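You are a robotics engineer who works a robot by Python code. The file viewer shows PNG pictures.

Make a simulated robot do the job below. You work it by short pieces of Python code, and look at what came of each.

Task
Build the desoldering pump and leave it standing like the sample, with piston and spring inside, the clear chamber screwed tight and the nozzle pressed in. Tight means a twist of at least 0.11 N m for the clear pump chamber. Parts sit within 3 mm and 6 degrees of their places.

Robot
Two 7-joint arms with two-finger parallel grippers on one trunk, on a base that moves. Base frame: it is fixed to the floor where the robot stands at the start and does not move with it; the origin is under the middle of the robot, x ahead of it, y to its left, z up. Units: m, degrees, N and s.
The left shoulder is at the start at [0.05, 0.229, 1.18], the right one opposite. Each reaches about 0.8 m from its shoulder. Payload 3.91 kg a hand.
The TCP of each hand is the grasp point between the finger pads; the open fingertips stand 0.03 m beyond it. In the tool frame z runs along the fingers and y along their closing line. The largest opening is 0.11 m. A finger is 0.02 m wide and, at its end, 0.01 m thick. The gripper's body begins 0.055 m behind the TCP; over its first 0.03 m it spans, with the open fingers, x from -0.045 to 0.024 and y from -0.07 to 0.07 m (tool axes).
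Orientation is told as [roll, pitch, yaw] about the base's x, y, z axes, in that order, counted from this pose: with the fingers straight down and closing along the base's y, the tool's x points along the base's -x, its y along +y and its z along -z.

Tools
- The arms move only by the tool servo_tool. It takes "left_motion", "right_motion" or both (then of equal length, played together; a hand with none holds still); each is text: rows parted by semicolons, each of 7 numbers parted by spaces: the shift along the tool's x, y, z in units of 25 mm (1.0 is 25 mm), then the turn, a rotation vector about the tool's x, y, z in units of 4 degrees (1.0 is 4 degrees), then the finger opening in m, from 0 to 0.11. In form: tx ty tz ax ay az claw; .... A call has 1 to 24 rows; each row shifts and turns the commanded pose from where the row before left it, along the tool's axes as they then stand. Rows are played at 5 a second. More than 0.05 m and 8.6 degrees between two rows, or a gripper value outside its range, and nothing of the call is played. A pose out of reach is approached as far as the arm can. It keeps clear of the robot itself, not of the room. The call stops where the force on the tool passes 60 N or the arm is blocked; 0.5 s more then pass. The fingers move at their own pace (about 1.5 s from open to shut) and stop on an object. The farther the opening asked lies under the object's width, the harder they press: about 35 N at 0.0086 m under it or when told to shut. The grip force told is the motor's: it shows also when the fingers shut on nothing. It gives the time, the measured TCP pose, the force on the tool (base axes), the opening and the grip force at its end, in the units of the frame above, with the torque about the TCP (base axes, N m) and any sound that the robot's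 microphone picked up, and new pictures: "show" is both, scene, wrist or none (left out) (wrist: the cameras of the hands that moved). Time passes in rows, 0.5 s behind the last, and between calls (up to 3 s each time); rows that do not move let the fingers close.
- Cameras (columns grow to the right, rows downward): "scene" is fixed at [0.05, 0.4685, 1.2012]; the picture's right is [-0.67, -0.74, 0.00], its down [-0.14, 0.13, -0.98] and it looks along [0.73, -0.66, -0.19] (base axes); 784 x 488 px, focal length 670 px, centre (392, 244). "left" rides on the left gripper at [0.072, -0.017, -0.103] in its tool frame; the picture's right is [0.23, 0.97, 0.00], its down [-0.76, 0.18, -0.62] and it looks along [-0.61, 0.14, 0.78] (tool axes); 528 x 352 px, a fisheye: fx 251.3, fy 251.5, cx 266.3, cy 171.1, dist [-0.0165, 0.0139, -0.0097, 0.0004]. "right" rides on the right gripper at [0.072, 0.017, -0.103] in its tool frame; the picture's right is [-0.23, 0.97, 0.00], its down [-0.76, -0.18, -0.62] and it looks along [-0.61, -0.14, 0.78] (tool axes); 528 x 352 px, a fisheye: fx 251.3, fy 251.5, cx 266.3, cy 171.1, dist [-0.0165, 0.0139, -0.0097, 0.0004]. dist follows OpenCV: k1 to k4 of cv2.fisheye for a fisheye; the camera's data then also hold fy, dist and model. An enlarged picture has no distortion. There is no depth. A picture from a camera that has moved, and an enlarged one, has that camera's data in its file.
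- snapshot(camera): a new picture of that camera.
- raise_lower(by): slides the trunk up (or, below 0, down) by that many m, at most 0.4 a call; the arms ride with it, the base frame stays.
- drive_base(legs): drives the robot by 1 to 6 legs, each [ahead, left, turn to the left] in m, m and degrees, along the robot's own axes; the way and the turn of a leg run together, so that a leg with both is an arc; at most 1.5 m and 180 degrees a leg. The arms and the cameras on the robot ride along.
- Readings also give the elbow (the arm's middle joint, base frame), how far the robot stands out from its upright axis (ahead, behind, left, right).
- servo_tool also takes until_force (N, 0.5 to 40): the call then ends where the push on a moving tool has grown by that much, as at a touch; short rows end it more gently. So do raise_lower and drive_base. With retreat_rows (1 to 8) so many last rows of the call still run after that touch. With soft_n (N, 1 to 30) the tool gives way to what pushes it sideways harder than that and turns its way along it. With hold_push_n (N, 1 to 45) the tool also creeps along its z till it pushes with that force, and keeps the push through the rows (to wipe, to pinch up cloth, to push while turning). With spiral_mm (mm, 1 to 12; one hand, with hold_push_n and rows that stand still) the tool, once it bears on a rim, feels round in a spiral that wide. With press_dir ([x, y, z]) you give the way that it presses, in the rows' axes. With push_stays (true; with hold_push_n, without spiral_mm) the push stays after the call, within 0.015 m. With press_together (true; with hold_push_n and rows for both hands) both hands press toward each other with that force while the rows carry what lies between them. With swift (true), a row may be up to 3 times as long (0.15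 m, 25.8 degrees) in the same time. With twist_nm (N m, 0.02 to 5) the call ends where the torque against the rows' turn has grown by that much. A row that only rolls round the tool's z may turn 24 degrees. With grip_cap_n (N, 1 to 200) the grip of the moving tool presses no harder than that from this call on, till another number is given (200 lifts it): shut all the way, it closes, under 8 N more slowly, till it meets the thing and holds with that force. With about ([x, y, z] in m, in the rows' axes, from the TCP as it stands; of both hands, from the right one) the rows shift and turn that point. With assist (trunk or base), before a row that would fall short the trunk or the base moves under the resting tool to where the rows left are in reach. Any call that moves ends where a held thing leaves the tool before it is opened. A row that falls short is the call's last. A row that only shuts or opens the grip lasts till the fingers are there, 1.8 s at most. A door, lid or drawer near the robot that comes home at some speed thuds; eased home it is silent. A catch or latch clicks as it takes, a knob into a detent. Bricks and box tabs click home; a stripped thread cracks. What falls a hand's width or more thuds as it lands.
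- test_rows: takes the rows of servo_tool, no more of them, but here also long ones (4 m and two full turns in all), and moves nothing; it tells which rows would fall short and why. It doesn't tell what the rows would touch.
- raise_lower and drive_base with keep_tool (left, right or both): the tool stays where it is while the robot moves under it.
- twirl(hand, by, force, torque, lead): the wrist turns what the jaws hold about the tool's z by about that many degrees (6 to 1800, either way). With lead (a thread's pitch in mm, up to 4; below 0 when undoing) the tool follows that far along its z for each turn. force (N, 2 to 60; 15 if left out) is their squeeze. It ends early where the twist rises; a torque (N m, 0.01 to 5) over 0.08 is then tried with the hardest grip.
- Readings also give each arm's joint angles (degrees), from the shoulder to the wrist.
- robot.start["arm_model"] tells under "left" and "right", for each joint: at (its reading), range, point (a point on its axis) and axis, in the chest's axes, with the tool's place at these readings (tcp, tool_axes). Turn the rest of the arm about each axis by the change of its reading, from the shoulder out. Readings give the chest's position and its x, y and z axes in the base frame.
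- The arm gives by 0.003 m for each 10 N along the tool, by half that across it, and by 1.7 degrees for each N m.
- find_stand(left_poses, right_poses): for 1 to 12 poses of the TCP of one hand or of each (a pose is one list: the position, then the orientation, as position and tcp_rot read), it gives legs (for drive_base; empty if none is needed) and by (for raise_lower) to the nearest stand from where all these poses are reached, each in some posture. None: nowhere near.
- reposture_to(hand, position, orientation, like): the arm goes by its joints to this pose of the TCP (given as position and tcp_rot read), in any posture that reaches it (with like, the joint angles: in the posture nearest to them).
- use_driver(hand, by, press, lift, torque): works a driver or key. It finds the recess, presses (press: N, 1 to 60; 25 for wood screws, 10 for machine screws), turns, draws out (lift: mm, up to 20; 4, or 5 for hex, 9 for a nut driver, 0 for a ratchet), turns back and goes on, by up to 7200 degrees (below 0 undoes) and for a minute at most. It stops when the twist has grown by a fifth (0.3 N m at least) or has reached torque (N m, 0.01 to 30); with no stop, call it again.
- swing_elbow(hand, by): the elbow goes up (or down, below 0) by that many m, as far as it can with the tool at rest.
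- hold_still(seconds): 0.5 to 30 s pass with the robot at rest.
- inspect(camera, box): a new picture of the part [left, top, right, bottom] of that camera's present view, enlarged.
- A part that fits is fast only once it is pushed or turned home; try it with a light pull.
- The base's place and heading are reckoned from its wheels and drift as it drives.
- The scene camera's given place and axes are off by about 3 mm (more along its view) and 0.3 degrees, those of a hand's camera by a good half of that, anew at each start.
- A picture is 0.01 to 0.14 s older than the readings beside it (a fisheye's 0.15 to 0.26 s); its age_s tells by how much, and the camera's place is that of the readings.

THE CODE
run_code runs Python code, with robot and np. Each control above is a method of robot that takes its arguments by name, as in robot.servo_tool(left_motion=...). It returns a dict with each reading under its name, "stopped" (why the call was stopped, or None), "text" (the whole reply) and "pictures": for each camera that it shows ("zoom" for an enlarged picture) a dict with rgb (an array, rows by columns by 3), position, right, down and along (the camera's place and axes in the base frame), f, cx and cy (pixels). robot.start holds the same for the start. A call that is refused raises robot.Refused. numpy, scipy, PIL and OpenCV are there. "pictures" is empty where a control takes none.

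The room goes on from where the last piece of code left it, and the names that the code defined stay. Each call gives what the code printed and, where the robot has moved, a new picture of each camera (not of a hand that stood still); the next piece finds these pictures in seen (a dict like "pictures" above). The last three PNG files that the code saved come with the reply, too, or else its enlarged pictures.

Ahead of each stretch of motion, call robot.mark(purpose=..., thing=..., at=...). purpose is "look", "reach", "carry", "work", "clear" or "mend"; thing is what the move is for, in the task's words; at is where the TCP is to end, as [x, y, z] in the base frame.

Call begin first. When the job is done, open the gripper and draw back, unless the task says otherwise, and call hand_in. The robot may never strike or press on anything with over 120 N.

Request:
begin()

```text
The code runs in /workdir/runs/start0.
t: 0.0
left_position: [0.3506, -0.0379, 1.0837]
left_tcp_rot: [0.0, 0.0, 0.1]
left_wrist_force: [0.4, 0.2, 0.5]
left_wrist_torque: [0.0, 0.02, -0.01]
left_gripper_width: 0.11
left_gripper_force: 0.0
left_joint angles: [102.5, 9.7, -85.1, 102.6, -76.4, 94.1, -86.1]
left_elbow: [0.3518, 0.2578, 1.2473]
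right_position: [0.2857, -0.3872, 1.1355]
right_tcp_rot: [0.0, 0.1, 0.0]
right_wrist_force: [-0.3, 0.6, 0.6]
right_wrist_torque: [0.0, 0.0, 0.02]
right_gripper_width: 0.11
right_gripper_force: 0.0
right_joint angles: [45.6, 91.8, -14.8, 124.5, -70.3, 114.1, -142.1]
right_elbow: [0.0578, -0.537, 1.1943]
trunk travel left (down, up): [-0.4, 0.103]
robot x, y, heading: [-0.001, 0.0019, -0.1]
stands out: [0.413, 0.295, 0.311, 0.602]
chest position: [-0.0007, -0.0, 1.1802]
chest axes: [[1.0, 0.0, 0.0], [0.0, 1.0, 0.0], [0.0, 0.0, 1.0]]
at 0 s; pictures: scene, right, left
```

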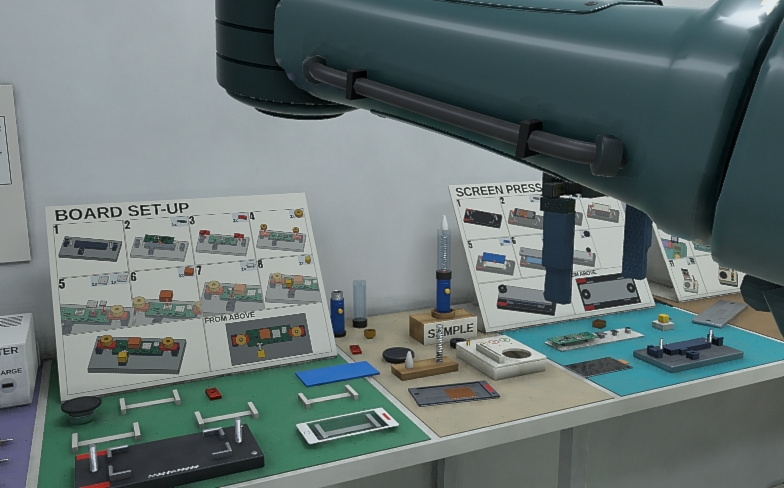

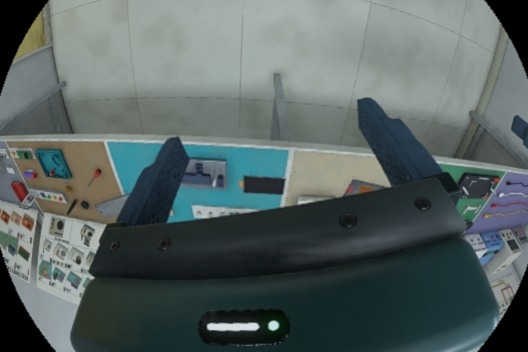

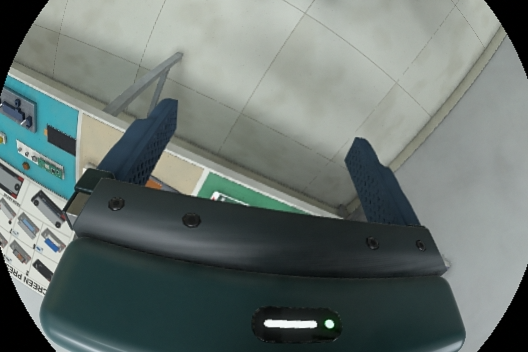

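```python
import json
s=robot.start
print({k:v for k,v in s.items() if k not in('pictures','text')})
for k,p in s['pictures'].items():
    print(k,{a:b for a,b in p.items() if a!='rgb'})
r=robot.inspect(camera='scene',box=[310,200,570,420])
print({a:b for a,b in r['pictures']['zoom'].items() if a!='rgb'}, r['pictures']['zoom']['rgb'].shape)
r=robot.inspect(camera='scene',box=[315,270,445,370])
r=robot.inspect(camera='scene',box=[380,205,510,350])
```

```text
{'stopped': None, 't': 0.0, 'left_position': [0.3506, -0.0379, 1.0837], 'left_tcp_rot': [0.0, 0.0, 0.1], 'left_wrist_force': [0.4, 0.2, 0.5], 'left_wrist_torque': [0.0, 0.02, -0.01], 'left_gripper_width': 0.11, 'left_gripper_force': 0.0, 'left_joint angles': [102.5, 9.7, -85.1, 102.6, -76.4, 94.1, -86.1], 'left_elbow': [0.3518, 0.2578, 1.2473], 'right_position': [0.2857, -0.3872, 1.1355], 'right_tcp_rot': [0.0, 0.1, 0.0], 'right_wrist_force': [-0.3, 0.6, 0.6], 'right_wrist_torque': [0.0, 0.0, 0.02], 'right_gripper_width': 0.11, 'right_gripper_force': 0.0, 'right_joint angles': [45.6, 91.8, -14.8, 124.5, -70.3, 114.1, -142.1], 'right_elbow': [0.0578, -0.537, 1.1943], 'trunk travel left (down, up)': [-0.4, 0.103], 'robot x, y, heading': [-0.001, 0.0019, -0.1], 'stands out': [0.413, 0.295, 0.311, 0.602], 'chest position': [-0.0007, -0.0, 1.1802], 'chest axes': [[1.0, 0.0, 0.0], [0.0, 1.0, 0.0], [0.0, 0.0, 1.0]], 'arm_model': {'left': {'at': [102.47, 9.75, -85.08, 102.62, -76.44, 94.05, -86.11], 'range': [[-66.0, 170.0], [-23.0, 147.0], [-147.0, 147.0], [2.0, 144.0], [-164.0, 164.0], [-115.0, 115.0], [-172.0, 172.0]], 'point': [[0.05, 0.1646, 0.0], [0.05, 0.229, 0.0], [0.1395, 0.2447, 0.0198], [0.3512, 0.2619, 0.0684], [0.3642, 0.1653, 0.0798], [0.3504, -0.0377, 0.0943], [0.3504, -0.0377, 0.0393]], 'axis': [[0.0, -1.0,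 0.0], [-0.2159, 0.0, 0.9764], [-0.9623, -0.1693, -0.2128], [0.2293, -0.0845, -0.9697], [0.0676, 0.9952, -0.0707], [0.9977, -0.0677, 0.0], [0.0, 0.0, 1.0]], 'slides': [False, False, False, False, False, False, False], 'tcp': [0.3504, -0.0377, -0.0957], 'tool_axes': [[-1.0, -0.0001, 0.0], [-0.0001, 1.0, 0.0], [0.0, 0.0, -1.0]]}, 'right': {'at': [45.55, 91.8, -14.8, 124.53, -70.27, 114.13, -142.14], 'range': [[-66.0, 170.0], [-23.0, 147.0], [-147.0, 147.0], [2.0, 144.0], [-164.0, 164.0], [-115.0, 115.0], [-172.0, 172.0]], 'point': [[0.05, -0.1646, 0.0], [0.05, -0.229, 0.0], [0.0479, -0.322, 0.002], [0.0602, -0.539, 0.0171], [0.1388, -0.5018, 0.0625], [0.2858, -0.3876, 0.1459], [0.2858, -0.3876, 0.0909]], 'axis': [[0.0, -1.0, 0.0], [-0.7002, 0.0, -0.7139], [-0.0224, -0.9995, 0.022], [-0.511, 0.0304, 0.859], [0.7207, 0.5599, 0.4089], [-0.6136, 0.7896, 0.0001], [0.0, 0.0002, -1.0]], 'slides': [False, False, False, False, False, False, False], 'tcp': [0.2858, -0.3876, -0.0441], 'tool_axes': [[-1.0, 0.0002, 0.0], [0.0002, 1.0, 0.0002], [0.0, 0.0002, -1.0]]}}}
scene {'position': array([0.05  , 0.4685, 1.2012]), 'right': array([-0.669 , -0.7433,  0.    ]), 'down': array([-0.1397,  0.1257, -0.9822]), 'along': array([ 0.7301, -0.657 , -0.1879]), 'f': 670.4, 'cx': 392.0, 'cy': 244.0, 'age_s': 0.107}
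right {'position': array([ 0.213 , -0.3705,  1.2387]), 'right': array([2.273e-01, 9.738e-01, 4.000e-04]), 'down': array([ 0.7605, -0.1777,  0.6247]), 'along': array([ 0.6084, -0.1417, -0.7809]), 'f': 251.3, 'cx': 266.3, 'cy': 171.1, 'fy': 251.5, 'dist': array([-0.0165,  0.0139, -0.0097,  0.0004]), 'model': 'fisheye', 'age_s': 0.221}
left {'position': array([ 0.2784, -0.0545,  1.188 ]), 'right': array([-2.254e-01,  9.742e-01,  2.000e-04]), 'down': array([0.7623, 0.1763, 0.6228]), 'along': array([ 0.6067,  0.1406, -0.7824]), 'f': 251.3, 'cx': 266.3, 'cy': 171.1, 'fy': 251.5, 'dist': array([-0.0165,  0.0139, -0.0097,  0.0004]), 'model': 'fisheye', 'age_s': 0.201}
{'position': array([0.05  , 0.4685, 1.2012]), 'right': array([-0.669 , -0.7433,  0.    ]), 'down': array([-0.1397,  0.1257, -0.9822]), 'along': array([ 0.7301, -0.657 , -0.1879]), 'f': 1487.0, 'cx': 285.5, 'cy': 97.6, 'age_s': 0.107} (488, 784, 3)
at 0 s; pictures: 002_zoom.png, 003_zoom.png, 004_zoom.png
```

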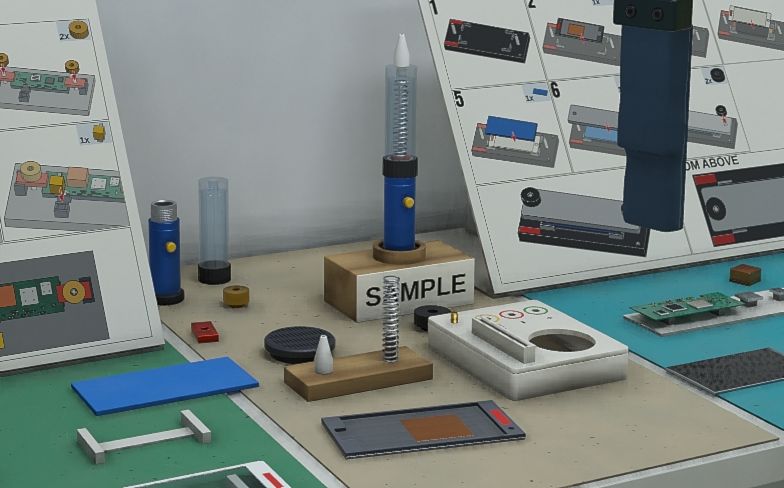

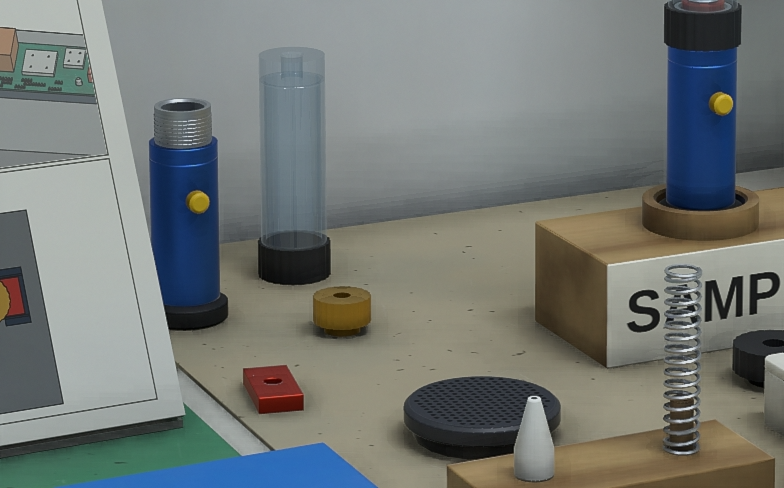

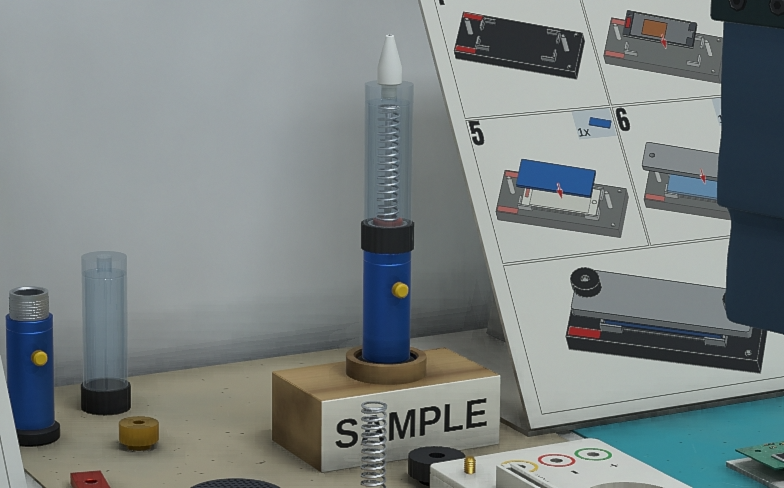

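```python
r=robot.inspect(camera='scene',box=[410,205,480,325])
r=robot.inspect(camera='scene',box=[370,315,480,400])
r=robot.inspect(camera='scene',box=[310,270,400,365])
```

```text
at 0 s; pictures: 005_zoom.png, 006_zoom.png, 007_zoom.png
```

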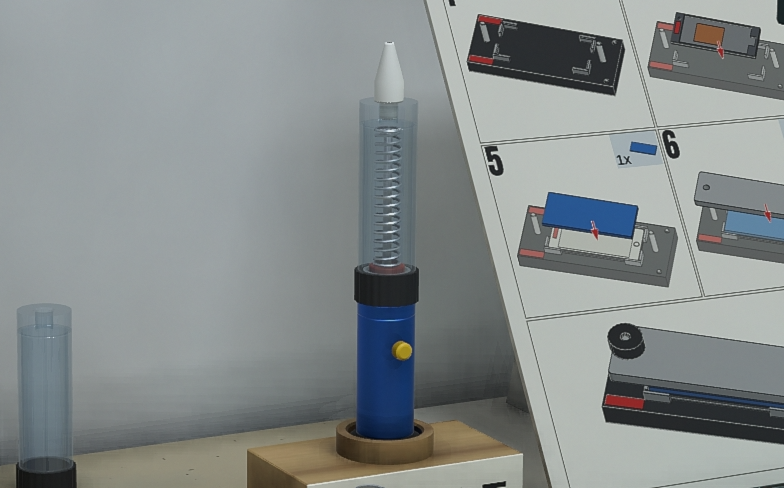

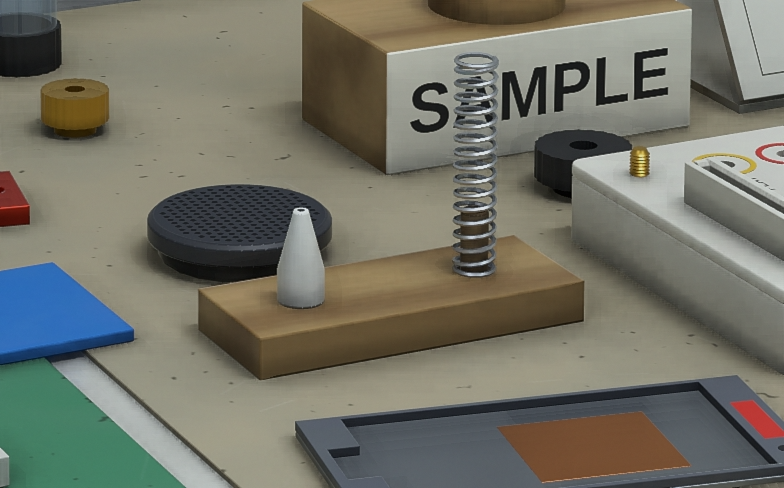

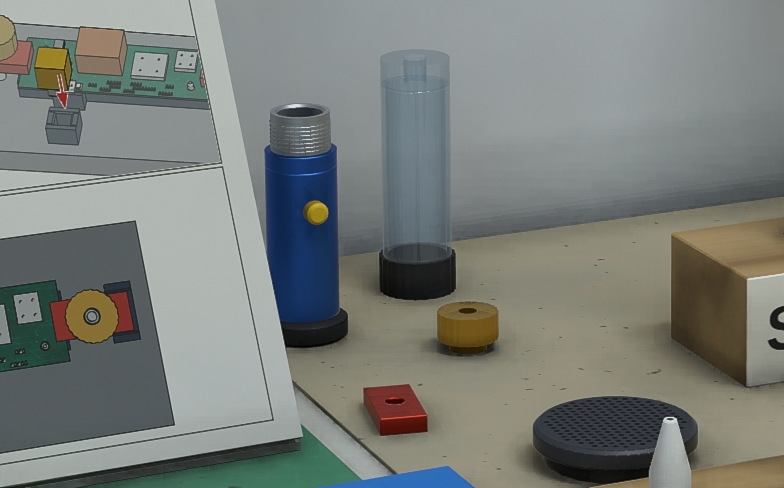

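```python
r=robot.inspect(camera='right',box=[270,130,430,230])
r=robot.inspect(camera='left',box=[60,100,220,210])
r=robot.inspect(camera='scene',box=[0,290,400,488])
```

```text
at 0 s; pictures: 008_zoom.png, 009_zoom.png, 010_zoom.png
```

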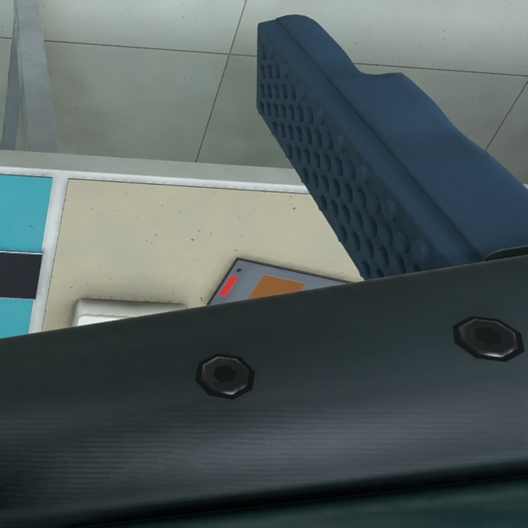

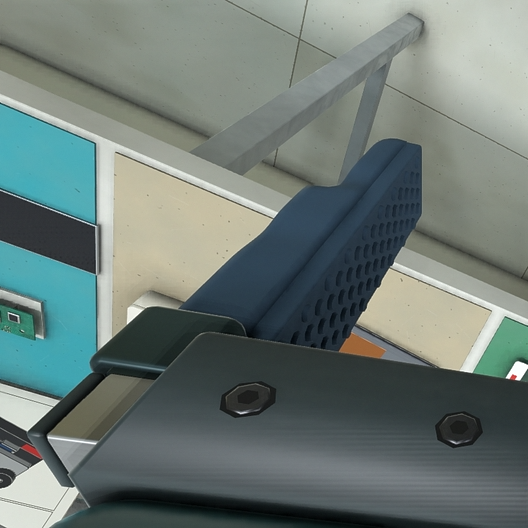

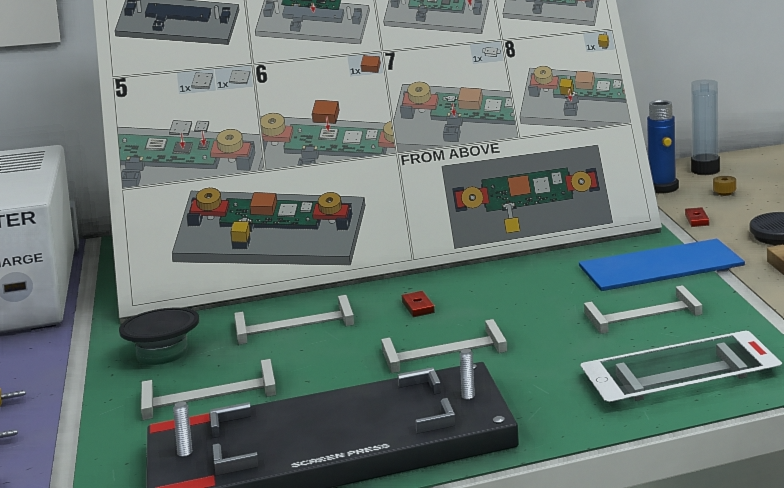

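```python
import cv2
from PIL import Image
from scipy.spatial.transform import Rotation as Rot
def ray(p,u,v):
    if p.get('model')=='fisheye':
        K=np.array([[p['f'],0,p['cx']],[0,p['fy'],p['cy']],[0,0,1.]])
        x,y=cv2.fisheye.undistortPoints(np.array([[[u,v]]],float),K,np.array(p['dist'],float))[0,0]
    else:
        x=(u-p['cx'])/p['f']; y=(v-p['cy'])/p.get('fy',p['f'])
    d=np.array(p['along'])+x*np.array(p['right'])+y*np.array(p['down'])
    return np.array(p['position'],float), d/np.linalg.norm(d)
def tri(*rs):
    A=np.zeros((3,3));b=np.zeros(3)
    for o,d in rs:
        M=np.eye(3)-np.outer(d,d);A+=M;b+=M@o
    X=np.linalg.solve(A,b)
    return X,[float(np.linalg.norm(np.cross(X-o,d))) for o,d in rs]
def onz(p,u,v,z):
    o,d=ray(p,u,v);return o+d*(z-o[2])/d[2]
def proj(p,X):
    X=np.array(X,float)-p['position'];c=np.array([X@p['right'],X@p['down'],X@p['along']])
    if p.get('model')=='fisheye':
        K=np.array([[p['f'],0,p['cx']],[0,p['fy'],p['cy']],[0,0,1.]])
        return cv2.fisheye.projectPoints(c.reshape(1,1,3),np.zeros(3),np.zeros(3),K,np.array(p['dist'],float))[0][0,0]
    return np.array([p['cx']+p['f']*c[0]/c[2],p['cy']+p['f']*c[1]/c[2]])
def zoom(cam,box):
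    return robot.inspect(camera=cam,box=[int(x) for x in box])['pictures']['zoom']
np.set_printoptions(precision=4,suppress=True)
zr=zoom('right',[270,130,430,230]); zl=zoom('left',[60,100,220,210]); zs=zoom('scene',[390,330,640,450])
for z in (zr,zl,zs): print({a:b for a,b in z.items() if a!='rgb'})
```

```text
{'position': array([ 0.213 , -0.3705,  1.2387]), 'right': array([0.2273, 0.9738, 0.0004]), 'down': array([ 0.7605, -0.1777,  0.6247]), 'along': array([ 0.6084, -0.1417, -0.7809]), 'f': 683.8, 'cx': -10.3, 'cy': 233.8, 'age_s': 0.221}
{'position': array([ 0.2784, -0.0545,  1.188 ]), 'right': array([-0.2254,  0.9742,  0.0002]), 'down': array([0.7623, 0.1763, 0.6228]), 'along': array([ 0.6067,  0.1406, -0.7824]), 'f': 557.1, 'cx': 631.8, 'cy': 314.7, 'age_s': 0.201}
{'position': array([0.05  , 0.4685, 1.2012]), 'right': array([-0.669 , -0.7433,  0.    ]), 'down': array([-0.1397,  0.1257, -0.9822]), 'along': array([ 0.7301, -0.657 , -0.1879]), 'f': 2102.3, 'cx': 6.3, 'cy': -213.9, 'age_s': 0.107}
at 0 s; pictures: 011_zoom.png, 012_zoom.png, 013_zoom.png
```

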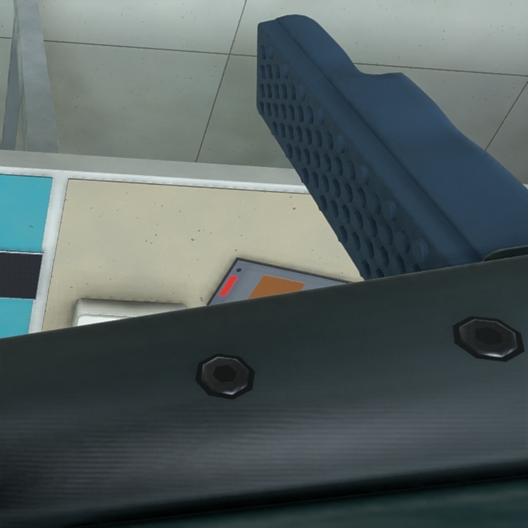

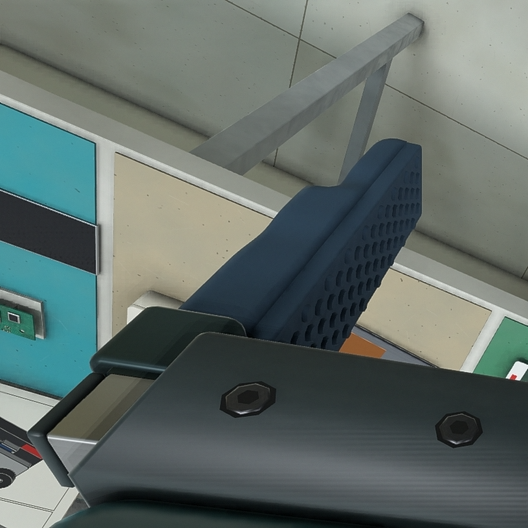

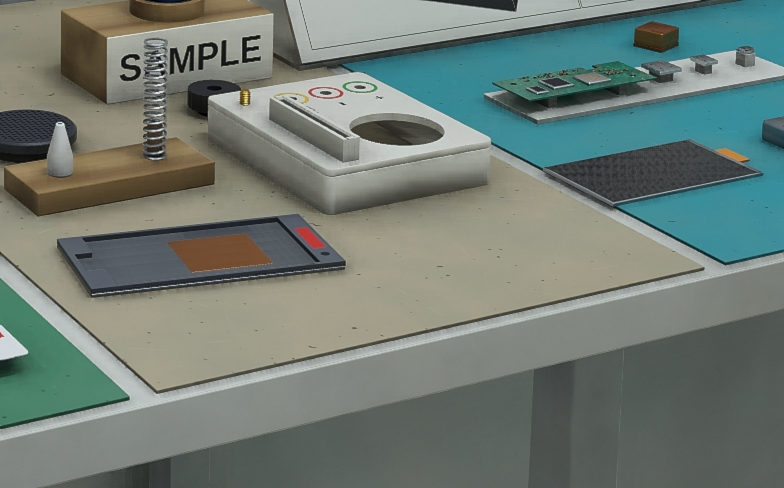

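```python
print(tri(ray(zr,67,179),ray(zl,114,152),ray(zs,704,268)))
print(tri(ray(zl,492,310),ray(zs,160,391)))
print(tri(ray(zr,52,177),ray(zl,95,143),ray(zs,726,262)))
za=zoom('scene',[310,270,400,365]); zb=zoom('scene',[370,315,480,400]); zc=zoom('scene',[410,205,480,325])
```

```text
(array([ 0.5139, -0.3803,  0.8017]), [0.0007538671148821763, 0.001922394587895302, 0.002359473815155844])
(array([ 0.5983, -0.1067,  0.8011]), [0.0021407561439707075, 0.0021407561439706884])
(array([ 0.509 , -0.3909,  0.8027]), [0.00044768401215090767, 0.0019009324996958428, 0.0021834173236223216])
at 0 s; pictures: 014_zoom.png, 015_zoom.png, 016_zoom.png
```

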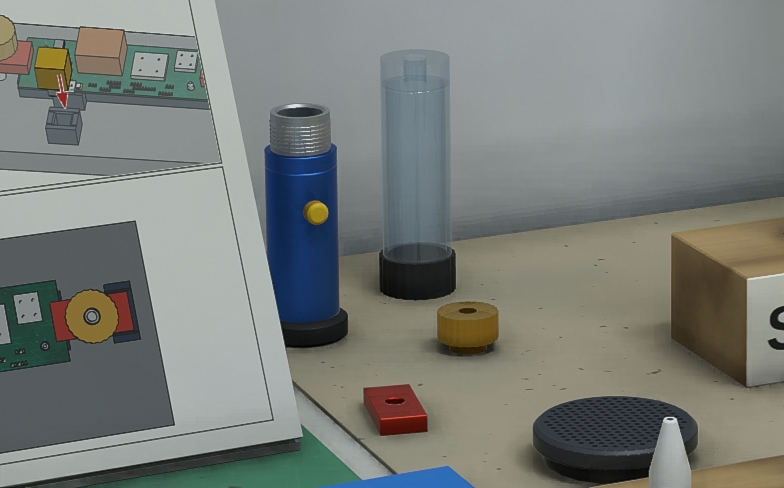

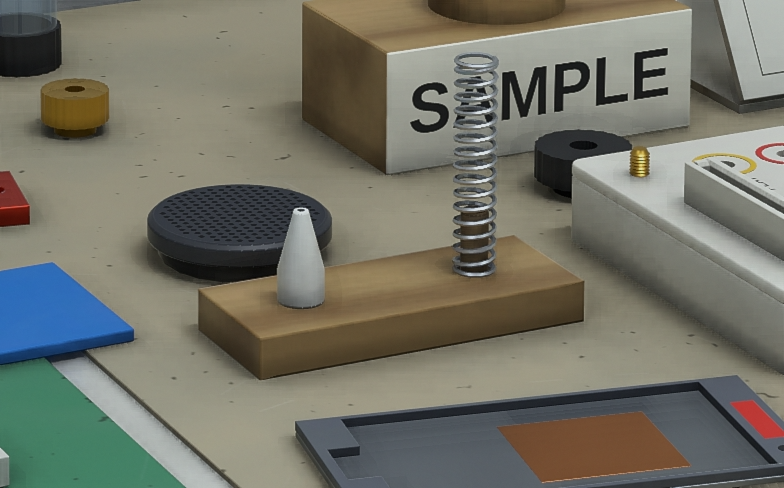

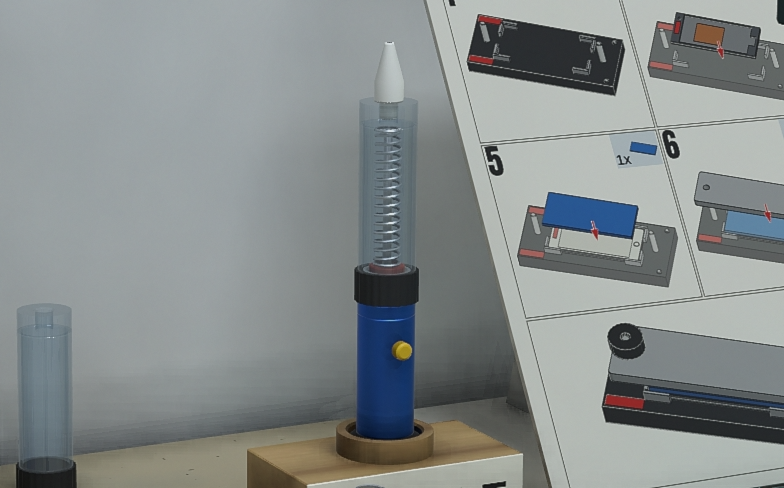

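```python
ZT=0.801
def height(p,base,u,v):
    o,d=ray(p,u,v); t=((base[:2]-o[:2])@d[:2])/(d[:2]@d[:2]); return (o+t*d)
def scale(p,X): return ((X-p['position'])@p['along'])/p['f']
body=onz(za,309,333,ZT); print('body',body,scale(za,body)); 
print(' top',height(za,body,300,110),' shoulder',height(za,body,301,149),'dia',72*scale(za,body),'thread',60*scale(za,body))
ch=onz(za,418,286,ZT); print('chamber',ch,scale(za,ch),' top',height(za,ch,415,56),'ring top',height(za,ch,418,255),'dia',69*scale(za,ch),77*scale(za,ch))
print('knob',onz(za,468,347,ZT),'red',onz(za,395,412,ZT),'disc',onz(za,615,460,ZT))
for uv in [(261,379),(583,319),(199,329)]: print('block',onz(zb,*uv,ZT))
b=onz(zb,261,379,ZT); print(height(zb,b,261,339))
zbk=height(zb,b,261,339)[2]
nz=onz(zb,301,299,zbk); print('nozzle',nz,height(zb,nz,301,210),48*scale(zb,nz))
sp=onz(zb,474,269,zbk); print('spring',sp,height(zb,sp,476,61),43*scale(zb,sp))
sb=onz(zb,388,174,ZT); print('sample block',sb,onz(zb,690,125,ZT),onz(zb,303,119,ZT),height(zb,sb,388,53))
zsb=height(zb,sb,388,53)[2]
sm=onz(zc,385,450,zsb); print('sample',sm)
for n,uv in dict(tip=(389,43),nozbase=(389,100),ringtop=(387,270),ringbot=(387,298),springtop=(388,129)).items(): print(n,height(zc,sm,*uv))
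sc=robot.start['pictures']['scene']
print('board L',onz(sc,60,401,ZT),onz(sc,337,357,ZT),'board R',onz(sc,484,335,ZT),onz(sc,655,308,ZT))
print('back',onz(za,560,225,ZT),onz(za,780,198,ZT))
```

```text
body [ 1.0028 -0.2559  0.801 ] 0.00036205397047811143
 top [ 1.004  -0.2543  0.8844]  shoulder [ 1.0039 -0.2545  0.87  ] dia 0.026067885874424022 thread 0.021723238228686687
chamber [ 1.0193 -0.3203  0.801 ] 0.00037783249587814994  top [ 1.0195 -0.3201  0.8904] ring top [ 1.0192 -0.3204  0.8132] dia 0.026070442215592345 0.029093102182617545
knob [ 0.9524 -0.2886  0.801 ] red [ 0.9171 -0.2267  0.801 ] disc [ 0.8338 -0.2513  0.801 ]
block [ 0.7619 -0.1932  0.801 ]
block [ 0.7335 -0.2891  0.801 ]
block [ 0.7995 -0.2047  0.801 ]
[ 0.762  -0.1932  0.8123]
nozzle [ 0.7759 -0.2211  0.8123] [ 0.776 -0.221  0.838] 0.013171159964480914
spring [ 0.7601 -0.2728  0.8123] [ 0.7602 -0.2726  0.8731] 0.012049649891558448
sample block [ 0.8553 -0.3333  0.801 ] [ 0.8237 -0.4383  0.801 ] [ 0.9112 -0.3501  0.801 ] [ 0.8555 -0.3331  0.84  ]
sample [ 0.8689 -0.3953  0.84  ]
tip [ 0.8696 -0.3947  1.0259]
nozbase [ 0.8693 -0.395   1.0005]
ringtop [ 0.8692 -0.3951  0.9235]
ringbot [ 0.869  -0.3953  0.9107]
springtop [ 0.8695 -0.3948  0.9875]
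board L [1.0351 0.22   0.801 ] [ 0.9121 -0.1824  0.801 ] board R [ 0.8216 -0.4559  0.801 ] [ 0.6955 -0.8622  0.801 ]
back [ 1.0428 -0.413   0.801 ] [ 1.0108 -0.5057  0.801 ]
at 0 s; pictures: none, as the robot has not moved
```

```python
pr=robot.start['pictures']['right'];pl=robot.start['pictures']['left']
A=np.array([0.5139,-0.3803]);B=np.array([0.5983,-0.1067]);T=(B-A)/np.linalg.norm(B-A);N=np.array([T[1],-T[0]])
print(T,N,np.degrees(np.arctan2(N[1],N[0])))
def nt(X): return np.array([X[:2]@N,X[:2]@T,X[2]])
print('edge',nt(onz(sc,430,444,ZT)),nt(onz(sc,780,368,ZT)),nt(onz(sc,210,487,ZT)))
print('leg foot',nt(onz(pr,277,75,0)),nt(onz(pl,180,55,0)))
print('leg2',nt(onz(pr,65,83,0)),'wall/floor',nt(onz(pr,200,100,0)),nt(onz(pr,400,110,0)))
def ont(p,u,v,t):
    o,d=ray(p,u,v); s=(t-o[:2]@T)/(d[:2]@T); return o+s*d
bl=nt(onz(sc,337,357,ZT));print(bl, nt(ont(sc,304,193,bl[1])))
bl=nt(onz(sc,484,335,ZT));print(bl, nt(ont(sc,449,185,bl[1])))
for n,X in dict(body=body,ch=ch,nz=nz,sp=sp,sm=sm).items(): print(n,nt(X))
z1=zoom('right',[130,0,400,170]); z2=zoom('left',[60,0,330,170]); z3=zoom('scene',[400,350,784,488])
```

```text
[0.2948 0.9556] [ 0.9556 -0.2948] -17.143923544594966
edge [0.5892 0.0959 0.801 ] [ 0.5774 -0.5373  0.801 ] [0.6039 0.3612 0.801 ]
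leg foot [ 0.6797 -0.2111  0.    ] [ 0.6894 -0.2155  0.    ]
leg2 [ 0.6798 -1.5384  0.    ] wall/floor [ 0.8378 -0.6115  0.    ] [0.7874 0.5313 0.    ]
[0.9254 0.0946 0.801 ] [1.088  0.0946 1.0622]
[ 0.9195 -0.1934  0.801 ] [ 1.0592 -0.1934  1.0672]
body [1.0337 0.0511 0.801 ]
ch [ 1.0684 -0.0056  0.801 ]
nz [0.8066 0.0175 0.8123]
sp [ 0.8067 -0.0367  0.8123]
sm [ 0.9469 -0.1216  0.84  ]
at 0 s; pictures: 017_zoom.png, 018_zoom.png, 019_zoom.png
```

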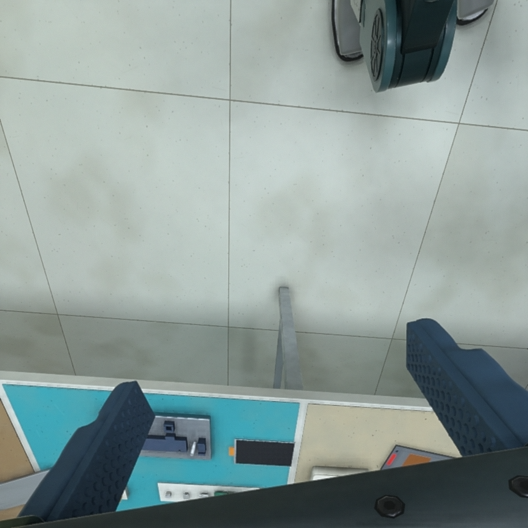

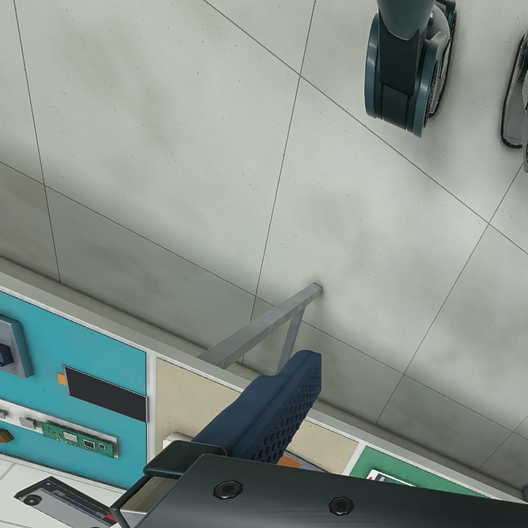

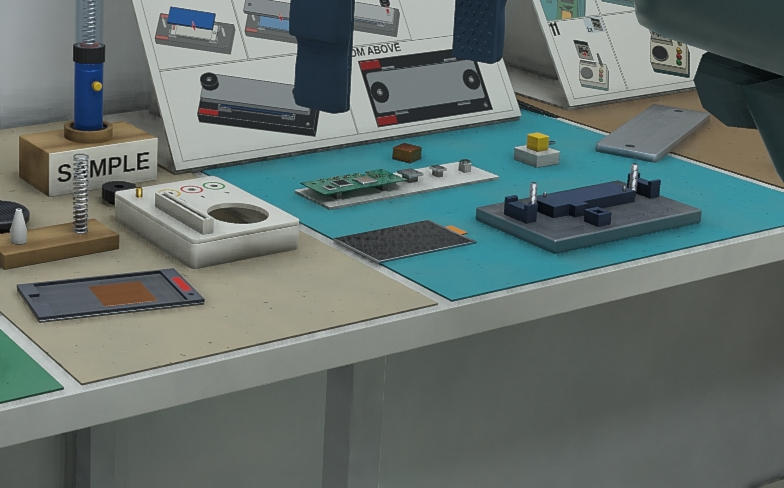

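```python
print('wheel',onz(z1,378,91,0.09),onz(z1,440,80,0.09),onz(z2,420,136,0.09),onz(z2,367,115,0.09), tri(ray(z1,378,91),ray(z2,367,112)))
print('leg',nt(onz(z1,284,288,0)),nt(onz(z2,320,286,0)))
yaw0=-17.1
for nm,X in dict(ch=[1.019,-0.320,0.875]).items():
    for y in (yaw0,):
        print(robot.find_stand(left_poses=[X+[0,0,y]])['text'])
        print(robot.find_stand(right_poses=[X+[0,0,y]])['text'])
z1=zoom('left',[130,0,400,60]); z2=zoom('right',[230,0,480,60])
```

```text
wheel [ 0.1716 -0.0941  0.09  ] [0.1854 0.0458 0.09  ] [ 0.1489 -0.1215  0.09  ] [ 0.1426 -0.2577  0.09  ] (array([ 0.1861, -0.1868,  0.4743]), [0.0006995306134294128, 0.0006995306134294258])
leg [ 0.6771 -0.2083 -0.    ] [ 0.6792 -0.2095  0.    ]
legs: [[0.375, -0.075, 0.0], [0.0, 0.0, -90.0]]
by: 0.0
legs: [[0.375, -0.075, 0.0], [0.0, 0.0, 30.0]]
by: -0.1
at 0 s; pictures: scene, 022_zoom.png, 023_zoom.png
```

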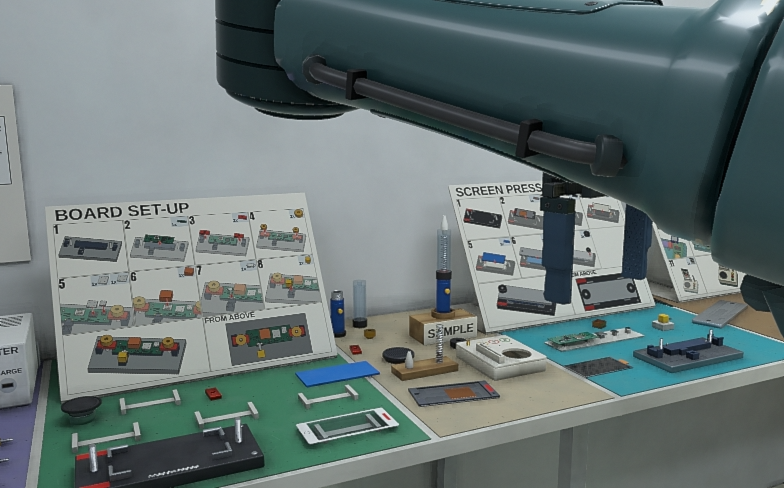

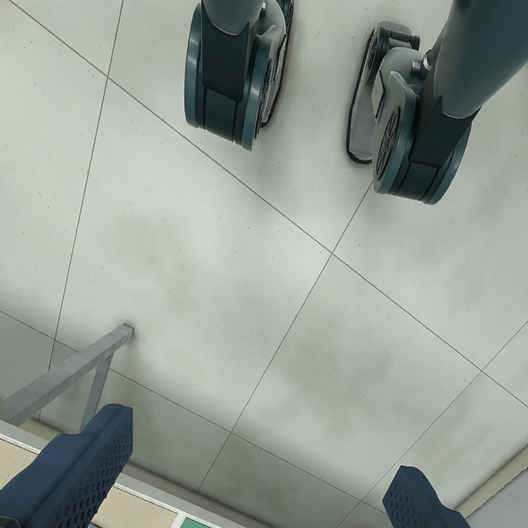

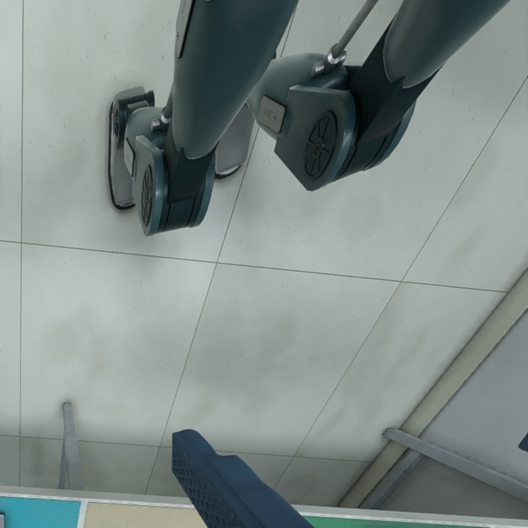

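```python
z1=zoom('right',[50,140,130,220]); z2=zoom('right',[440,160,528,240]); z3=zoom('right',[0,130,80,220])
```

```text
at 0 s; pictures: 025_zoom.png, 026_zoom.png, 027_zoom.png
```

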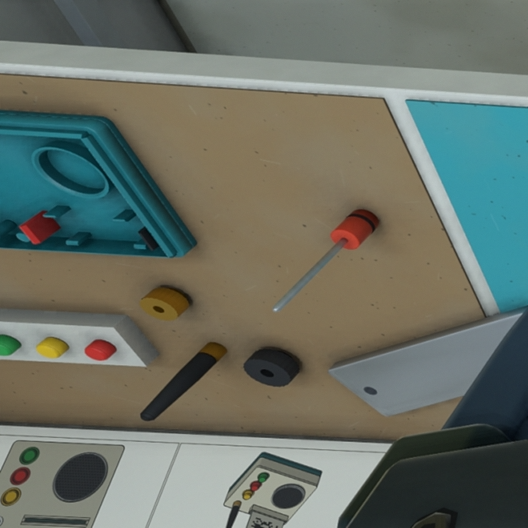

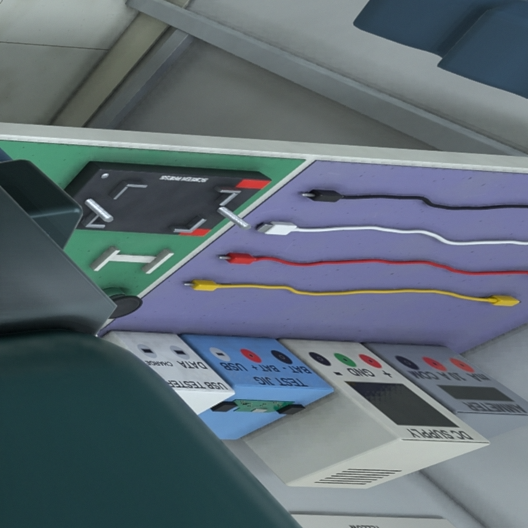

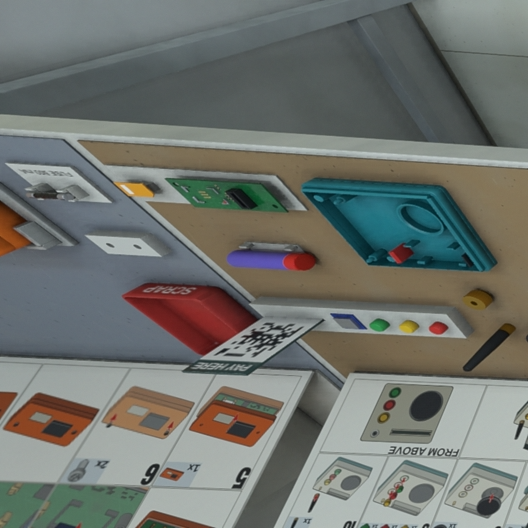

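```python
z4=zoom('scene',[423,250,463,290]); z5=zoom('scene',[640,260,784,340]); z6=zoom('scene',[0,380,120,488])
for nm,z,b in (('a',z4,(250,100,550,400)),):
    Image.fromarray(z['rgb']).crop(b).resize((900,900),Image.LANCZOS).save('a.png')
Image.fromarray(z5['rgb']).save('b.png');Image.fromarray(z6['rgb']).save('c.png')
```

```text
at 0 s; pictures: a.png, b.png, c.png
```

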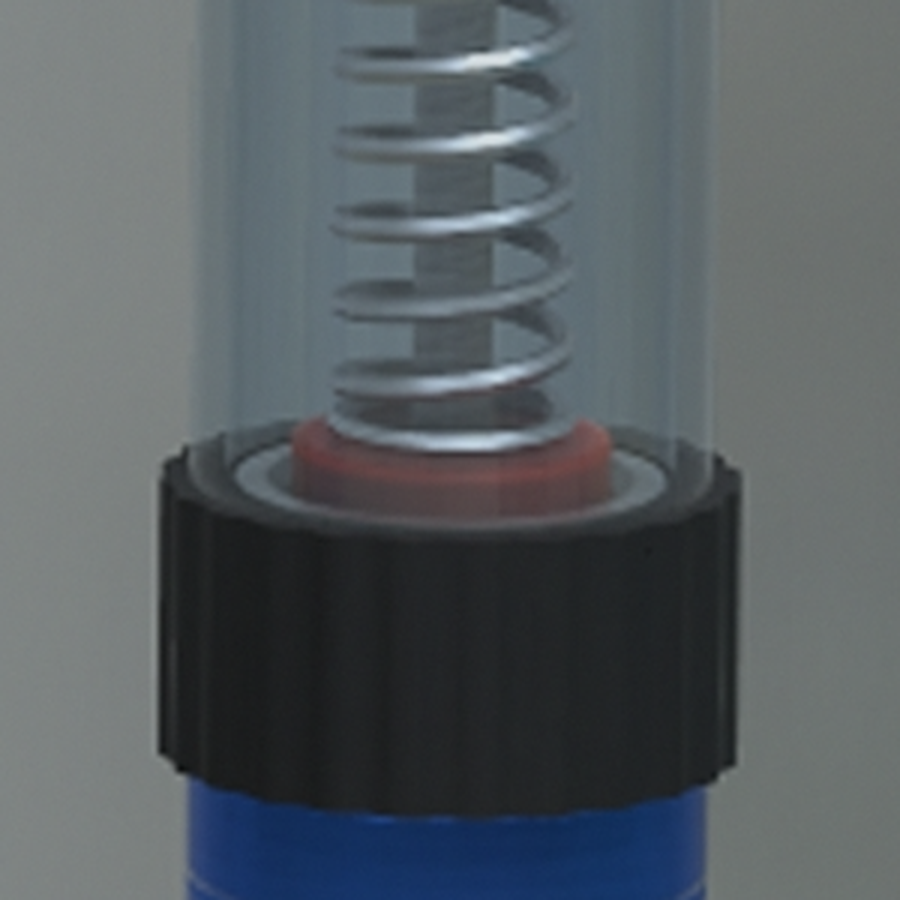

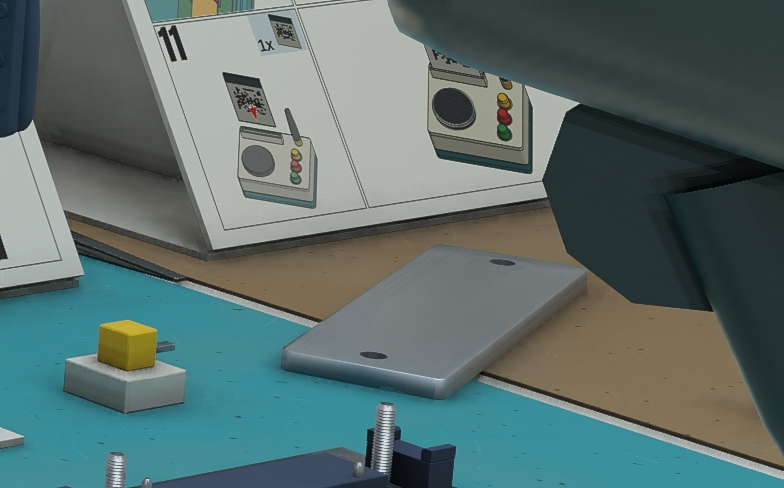

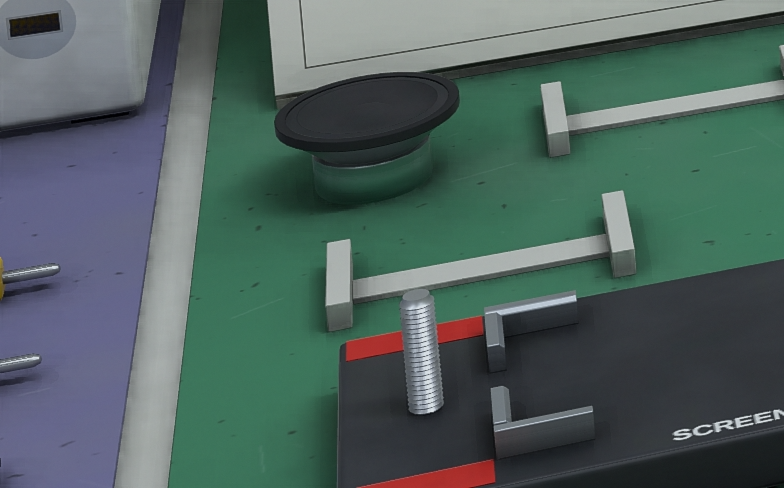

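```python
zp=z1
pb=onz(zp,363,223,ZT);print('piston',pb,nt(pb),height(zp,pb,277,309),height(zp,pb,346,238),scale(zp,pb))
AM=robot.start['arm_model']
def fk(h,q,full=False):
    m=AM[h];R=np.eye(3);p=np.zeros(3);pts=[];axs=[]
    for i in range(7):
        a=np.array(m['axis'][i]);a=a/np.linalg.norm(a);c=np.array(m['point'][i])
        pts.append(R@c+p);axs.append(R@a)
        Ri=Rot.from_rotvec(a*np.radians(q[i]-m['at'][i])).as_matrix()
        p=p+R@(c-Ri@c);R=R@Ri
    X=R@np.array(m['tcp'])+p; RR=R@np.array(m['tool_axes']).T
    return (X,RR,np.array(pts),np.array(axs)) if full else (X,RR)
R0=np.diag([-1.,1,-1])
def rpy2R(r): return Rot.from_euler('xyz',r,degrees=True).as_matrix()@R0
def R2rpy(R): return Rot.from_matrix(R@R0.T).as_euler('xyz',degrees=True)
from scipy.optimize import least_squares
def ik(h,X,R,q0,w=0.0005):
    rg=np.array(AM[h]['range']);q0=np.clip(q0,rg[:,0]+2.1,rg[:,1]-2.1)
    def f(q):
        x,r=fk(h,q);return np.r_[(x-X)*10,Rot.from_matrix(r@R.T).as_rotvec(),w*np.radians(q-q0)]
    s=least_squares(f,q0,bounds=(rg[:,0]+2,rg[:,1]-2),max_nfev=60)
    return s.x,np.linalg.norm(s.fun[:3])/10,np.degrees(np.linalg.norm(s.fun[3:6]))
for h in('left','right'):
    X,R,P,Ax=fk(h,AM[h]['at'],True);print(P[1],np.linalg.norm(P[3]-P[1]),np.linalg.norm(P[5]-P[3]),np.linalg.norm(X-P[5]))
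    q=np.array(AM[h]['at']);
    for e in (2,10,20,30,40): q[3]=e;X,R,P,Ax=fk(h,q,True);print(e,np.linalg.norm(P[5]-P[1]),end='; ')
zz=zoom('right',[80,160,112,196])
```

```text
piston [ 0.4554 -0.8848  0.801 ] [ 0.696  -0.7112  0.801 ] [ 0.455  -0.885   0.8793] [ 0.4546 -0.8852  0.8167] 0.0006385069190900186
[0.05  0.229 0.   ] 0.31061617794313295 0.3007184896211073 0.19
2 0.6106293021418715; 10 0.6111899143189136; 20 0.6077055132337099; 30 0.5995973502948337; 40 0.5869271849452289; [ 0.05  -0.229  0.   ] 0.31063877736045775 0.3006771690700842 0.19
2 0.610609166012077; 10 0.611171843155481; 20 0.6076901601495889; 30 0.599584848268911; 40 0.5869176459075476;
at 0 s; pictures: 031_zoom.png
```

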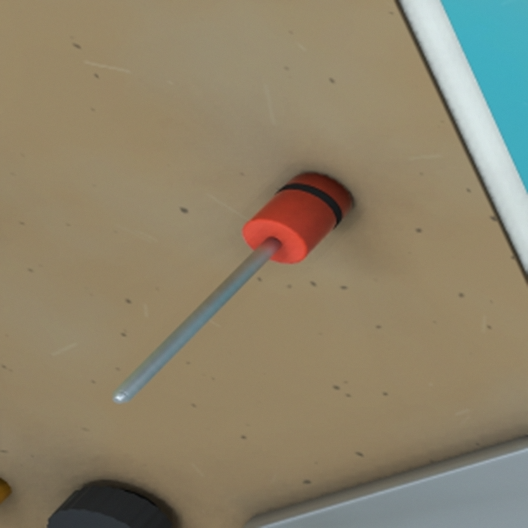

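```python
def W(n,t,z): return np.array([*(n*N+t*T),z])
def Rdir(az,pitch,camup=False):
    # tool z pitched 'pitch' deg from straight down toward azimuth az (base frame); closing axis horizontal
    R=Rot.from_euler('z',az,degrees=True).as_matrix()@Rot.from_euler('y',-pitch,degrees=True).as_matrix()@R0
    if camup: R=R@np.diag([-1.,-1,1])
    return R
def P6(X,R): return [float(x) for x in X]+[float(x) for x in R2rpy(R)]
for rp,lp in [([P6(W(1.068,-0.006,0.875),Rdir(0,0)),P6(W(0.696,-0.711,0.865),Rdir(-60,0))],None),
              ([P6(W(1.068,-0.006,0.875),Rdir(0,0))],[P6(W(1.034,0.051,0.845),Rdir(-5,55,True))]),
              ([P6(W(1.068,-0.006,0.875),Rdir(0,0)),P6(W(0.696,-0.711,0.865),Rdir(-60,0))],[P6(W(1.034,0.051,0.845),Rdir(-5,55,True))]),
              ]:
    kw=dict(right_poses=rp)
    if lp: kw['left_poses']=lp
    print(robot.find_stand(**kw)['text'])
z1=zoom('right',[150,0,500,10]); z2=zoom('left',[100,0,450,10])
```

```text
legs: [[0.375, -0.15, 0.0], [0.0, 0.0, 15.0]]
by: -0.1
legs: [[0.45, -0.075, 0.0], [0.0, 0.0, -15.0]]
by: -0.1
legs: [[0.45, -0.075, 0.0], [0.0, 0.0, -15.0]]
by: -0.1
at 0 s; pictures: scene, 035_zoom.png, 036_zoom.png
```

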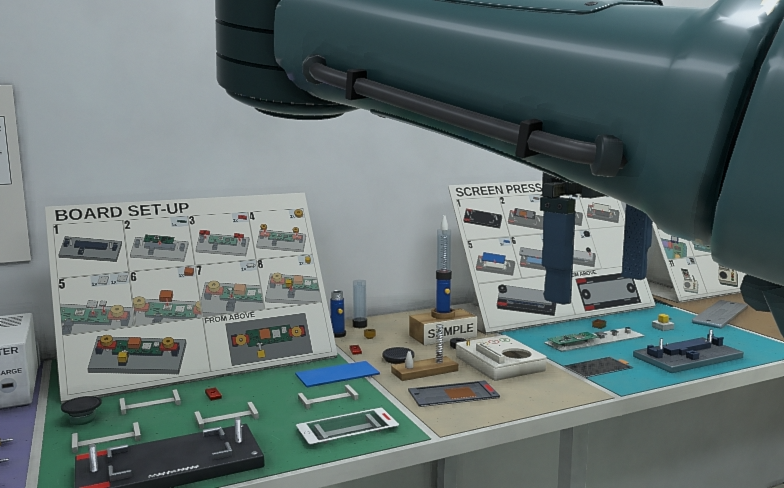

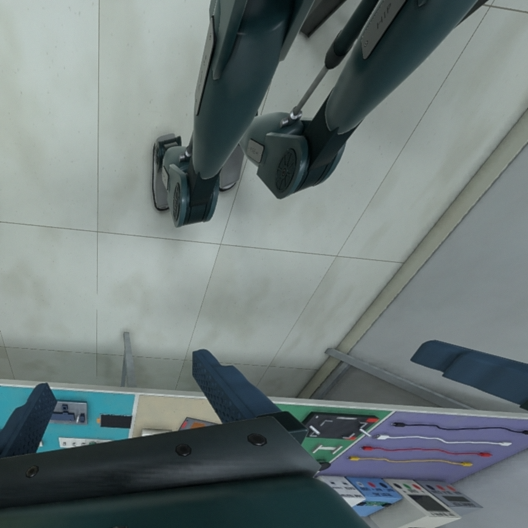

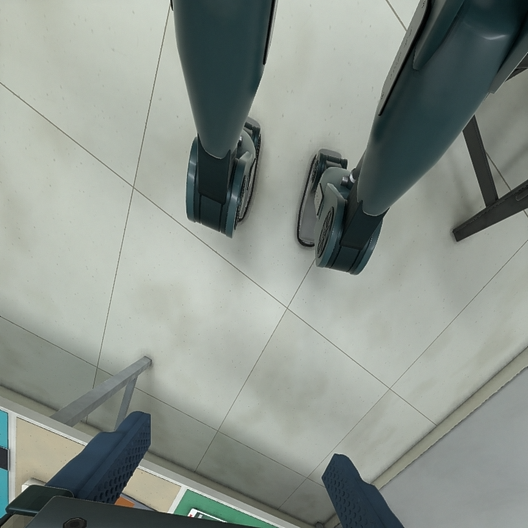

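```python
def pnt(name,p,uvs,z): print(name,[tuple(np.round(nt(onz(p,u,v,z))[:2],3)) for u,v in uvs])
np.set_printoptions(legacy='1.25')
pnt('phone',zs,[(57,247),(92,296),(346,267),(300,220)],ZT)
pnt('block',zb,[(261,379),(583,319),(199,329)],ZT)
pnt('whitebox',zs,[(209,148),(328,213),(490,183)],ZT)
pnt('blackknob',zb,[(583,182)],ZT)
pnt('disc',zb,[(240,255)],ZT); print(186*scale(zb,onz(zb,240,255,ZT)))
pnt('yknob,red',za,[(468,347),(395,412)],ZT)
pnt('sampleblock',zb,[(388,174),(690,125),(303,119)],ZT)
pnt('bluepad',sc,[(296,375),(307,387),(379,374),(366,362)],ZT)
pnt('rack',sc,[(300,397),(305,406),(358,398),(350,390)],ZT)
pnt('glass',sc,[(296,428),(308,447),(398,427),(383,411)],ZT)
print('tripod',onz(z2,457,238,0),onz(z2,492,205,0))
```

```text
phone [(0.747, 0.048), (0.692, 0.058), (0.671, -0.063), (0.727, -0.073)]
block [(0.785, 0.04), (0.786, -0.06), (0.824, 0.04)]
whitebox [(0.831, -0.083), (0.728, -0.091), (0.727, -0.188)]
blackknob [(0.884, -0.117)]
disc [(0.871, 0.005)]
0.05417553517860682
yknob,red [(0.995, 0.005), (0.943, 0.054)]
sampleblock [(0.916, -0.066), (0.916, -0.176), (0.974, -0.066)]
bluepad [(0.877, 0.181), (0.824, 0.18), (0.826, 0.061), (0.883, 0.059)]
rack [(0.794, 0.2), (0.761, 0.203), (0.755, 0.125), (0.787, 0.125)]
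glass [(0.701, 0.234), (0.646, 0.236), (0.648, 0.112), (0.7, 0.11)]
tripod [-0.0331  0.6272  0.    ] [-0.1226  0.6805  0.    ]
at 0 s; pictures: none, as the robot has not moved
```

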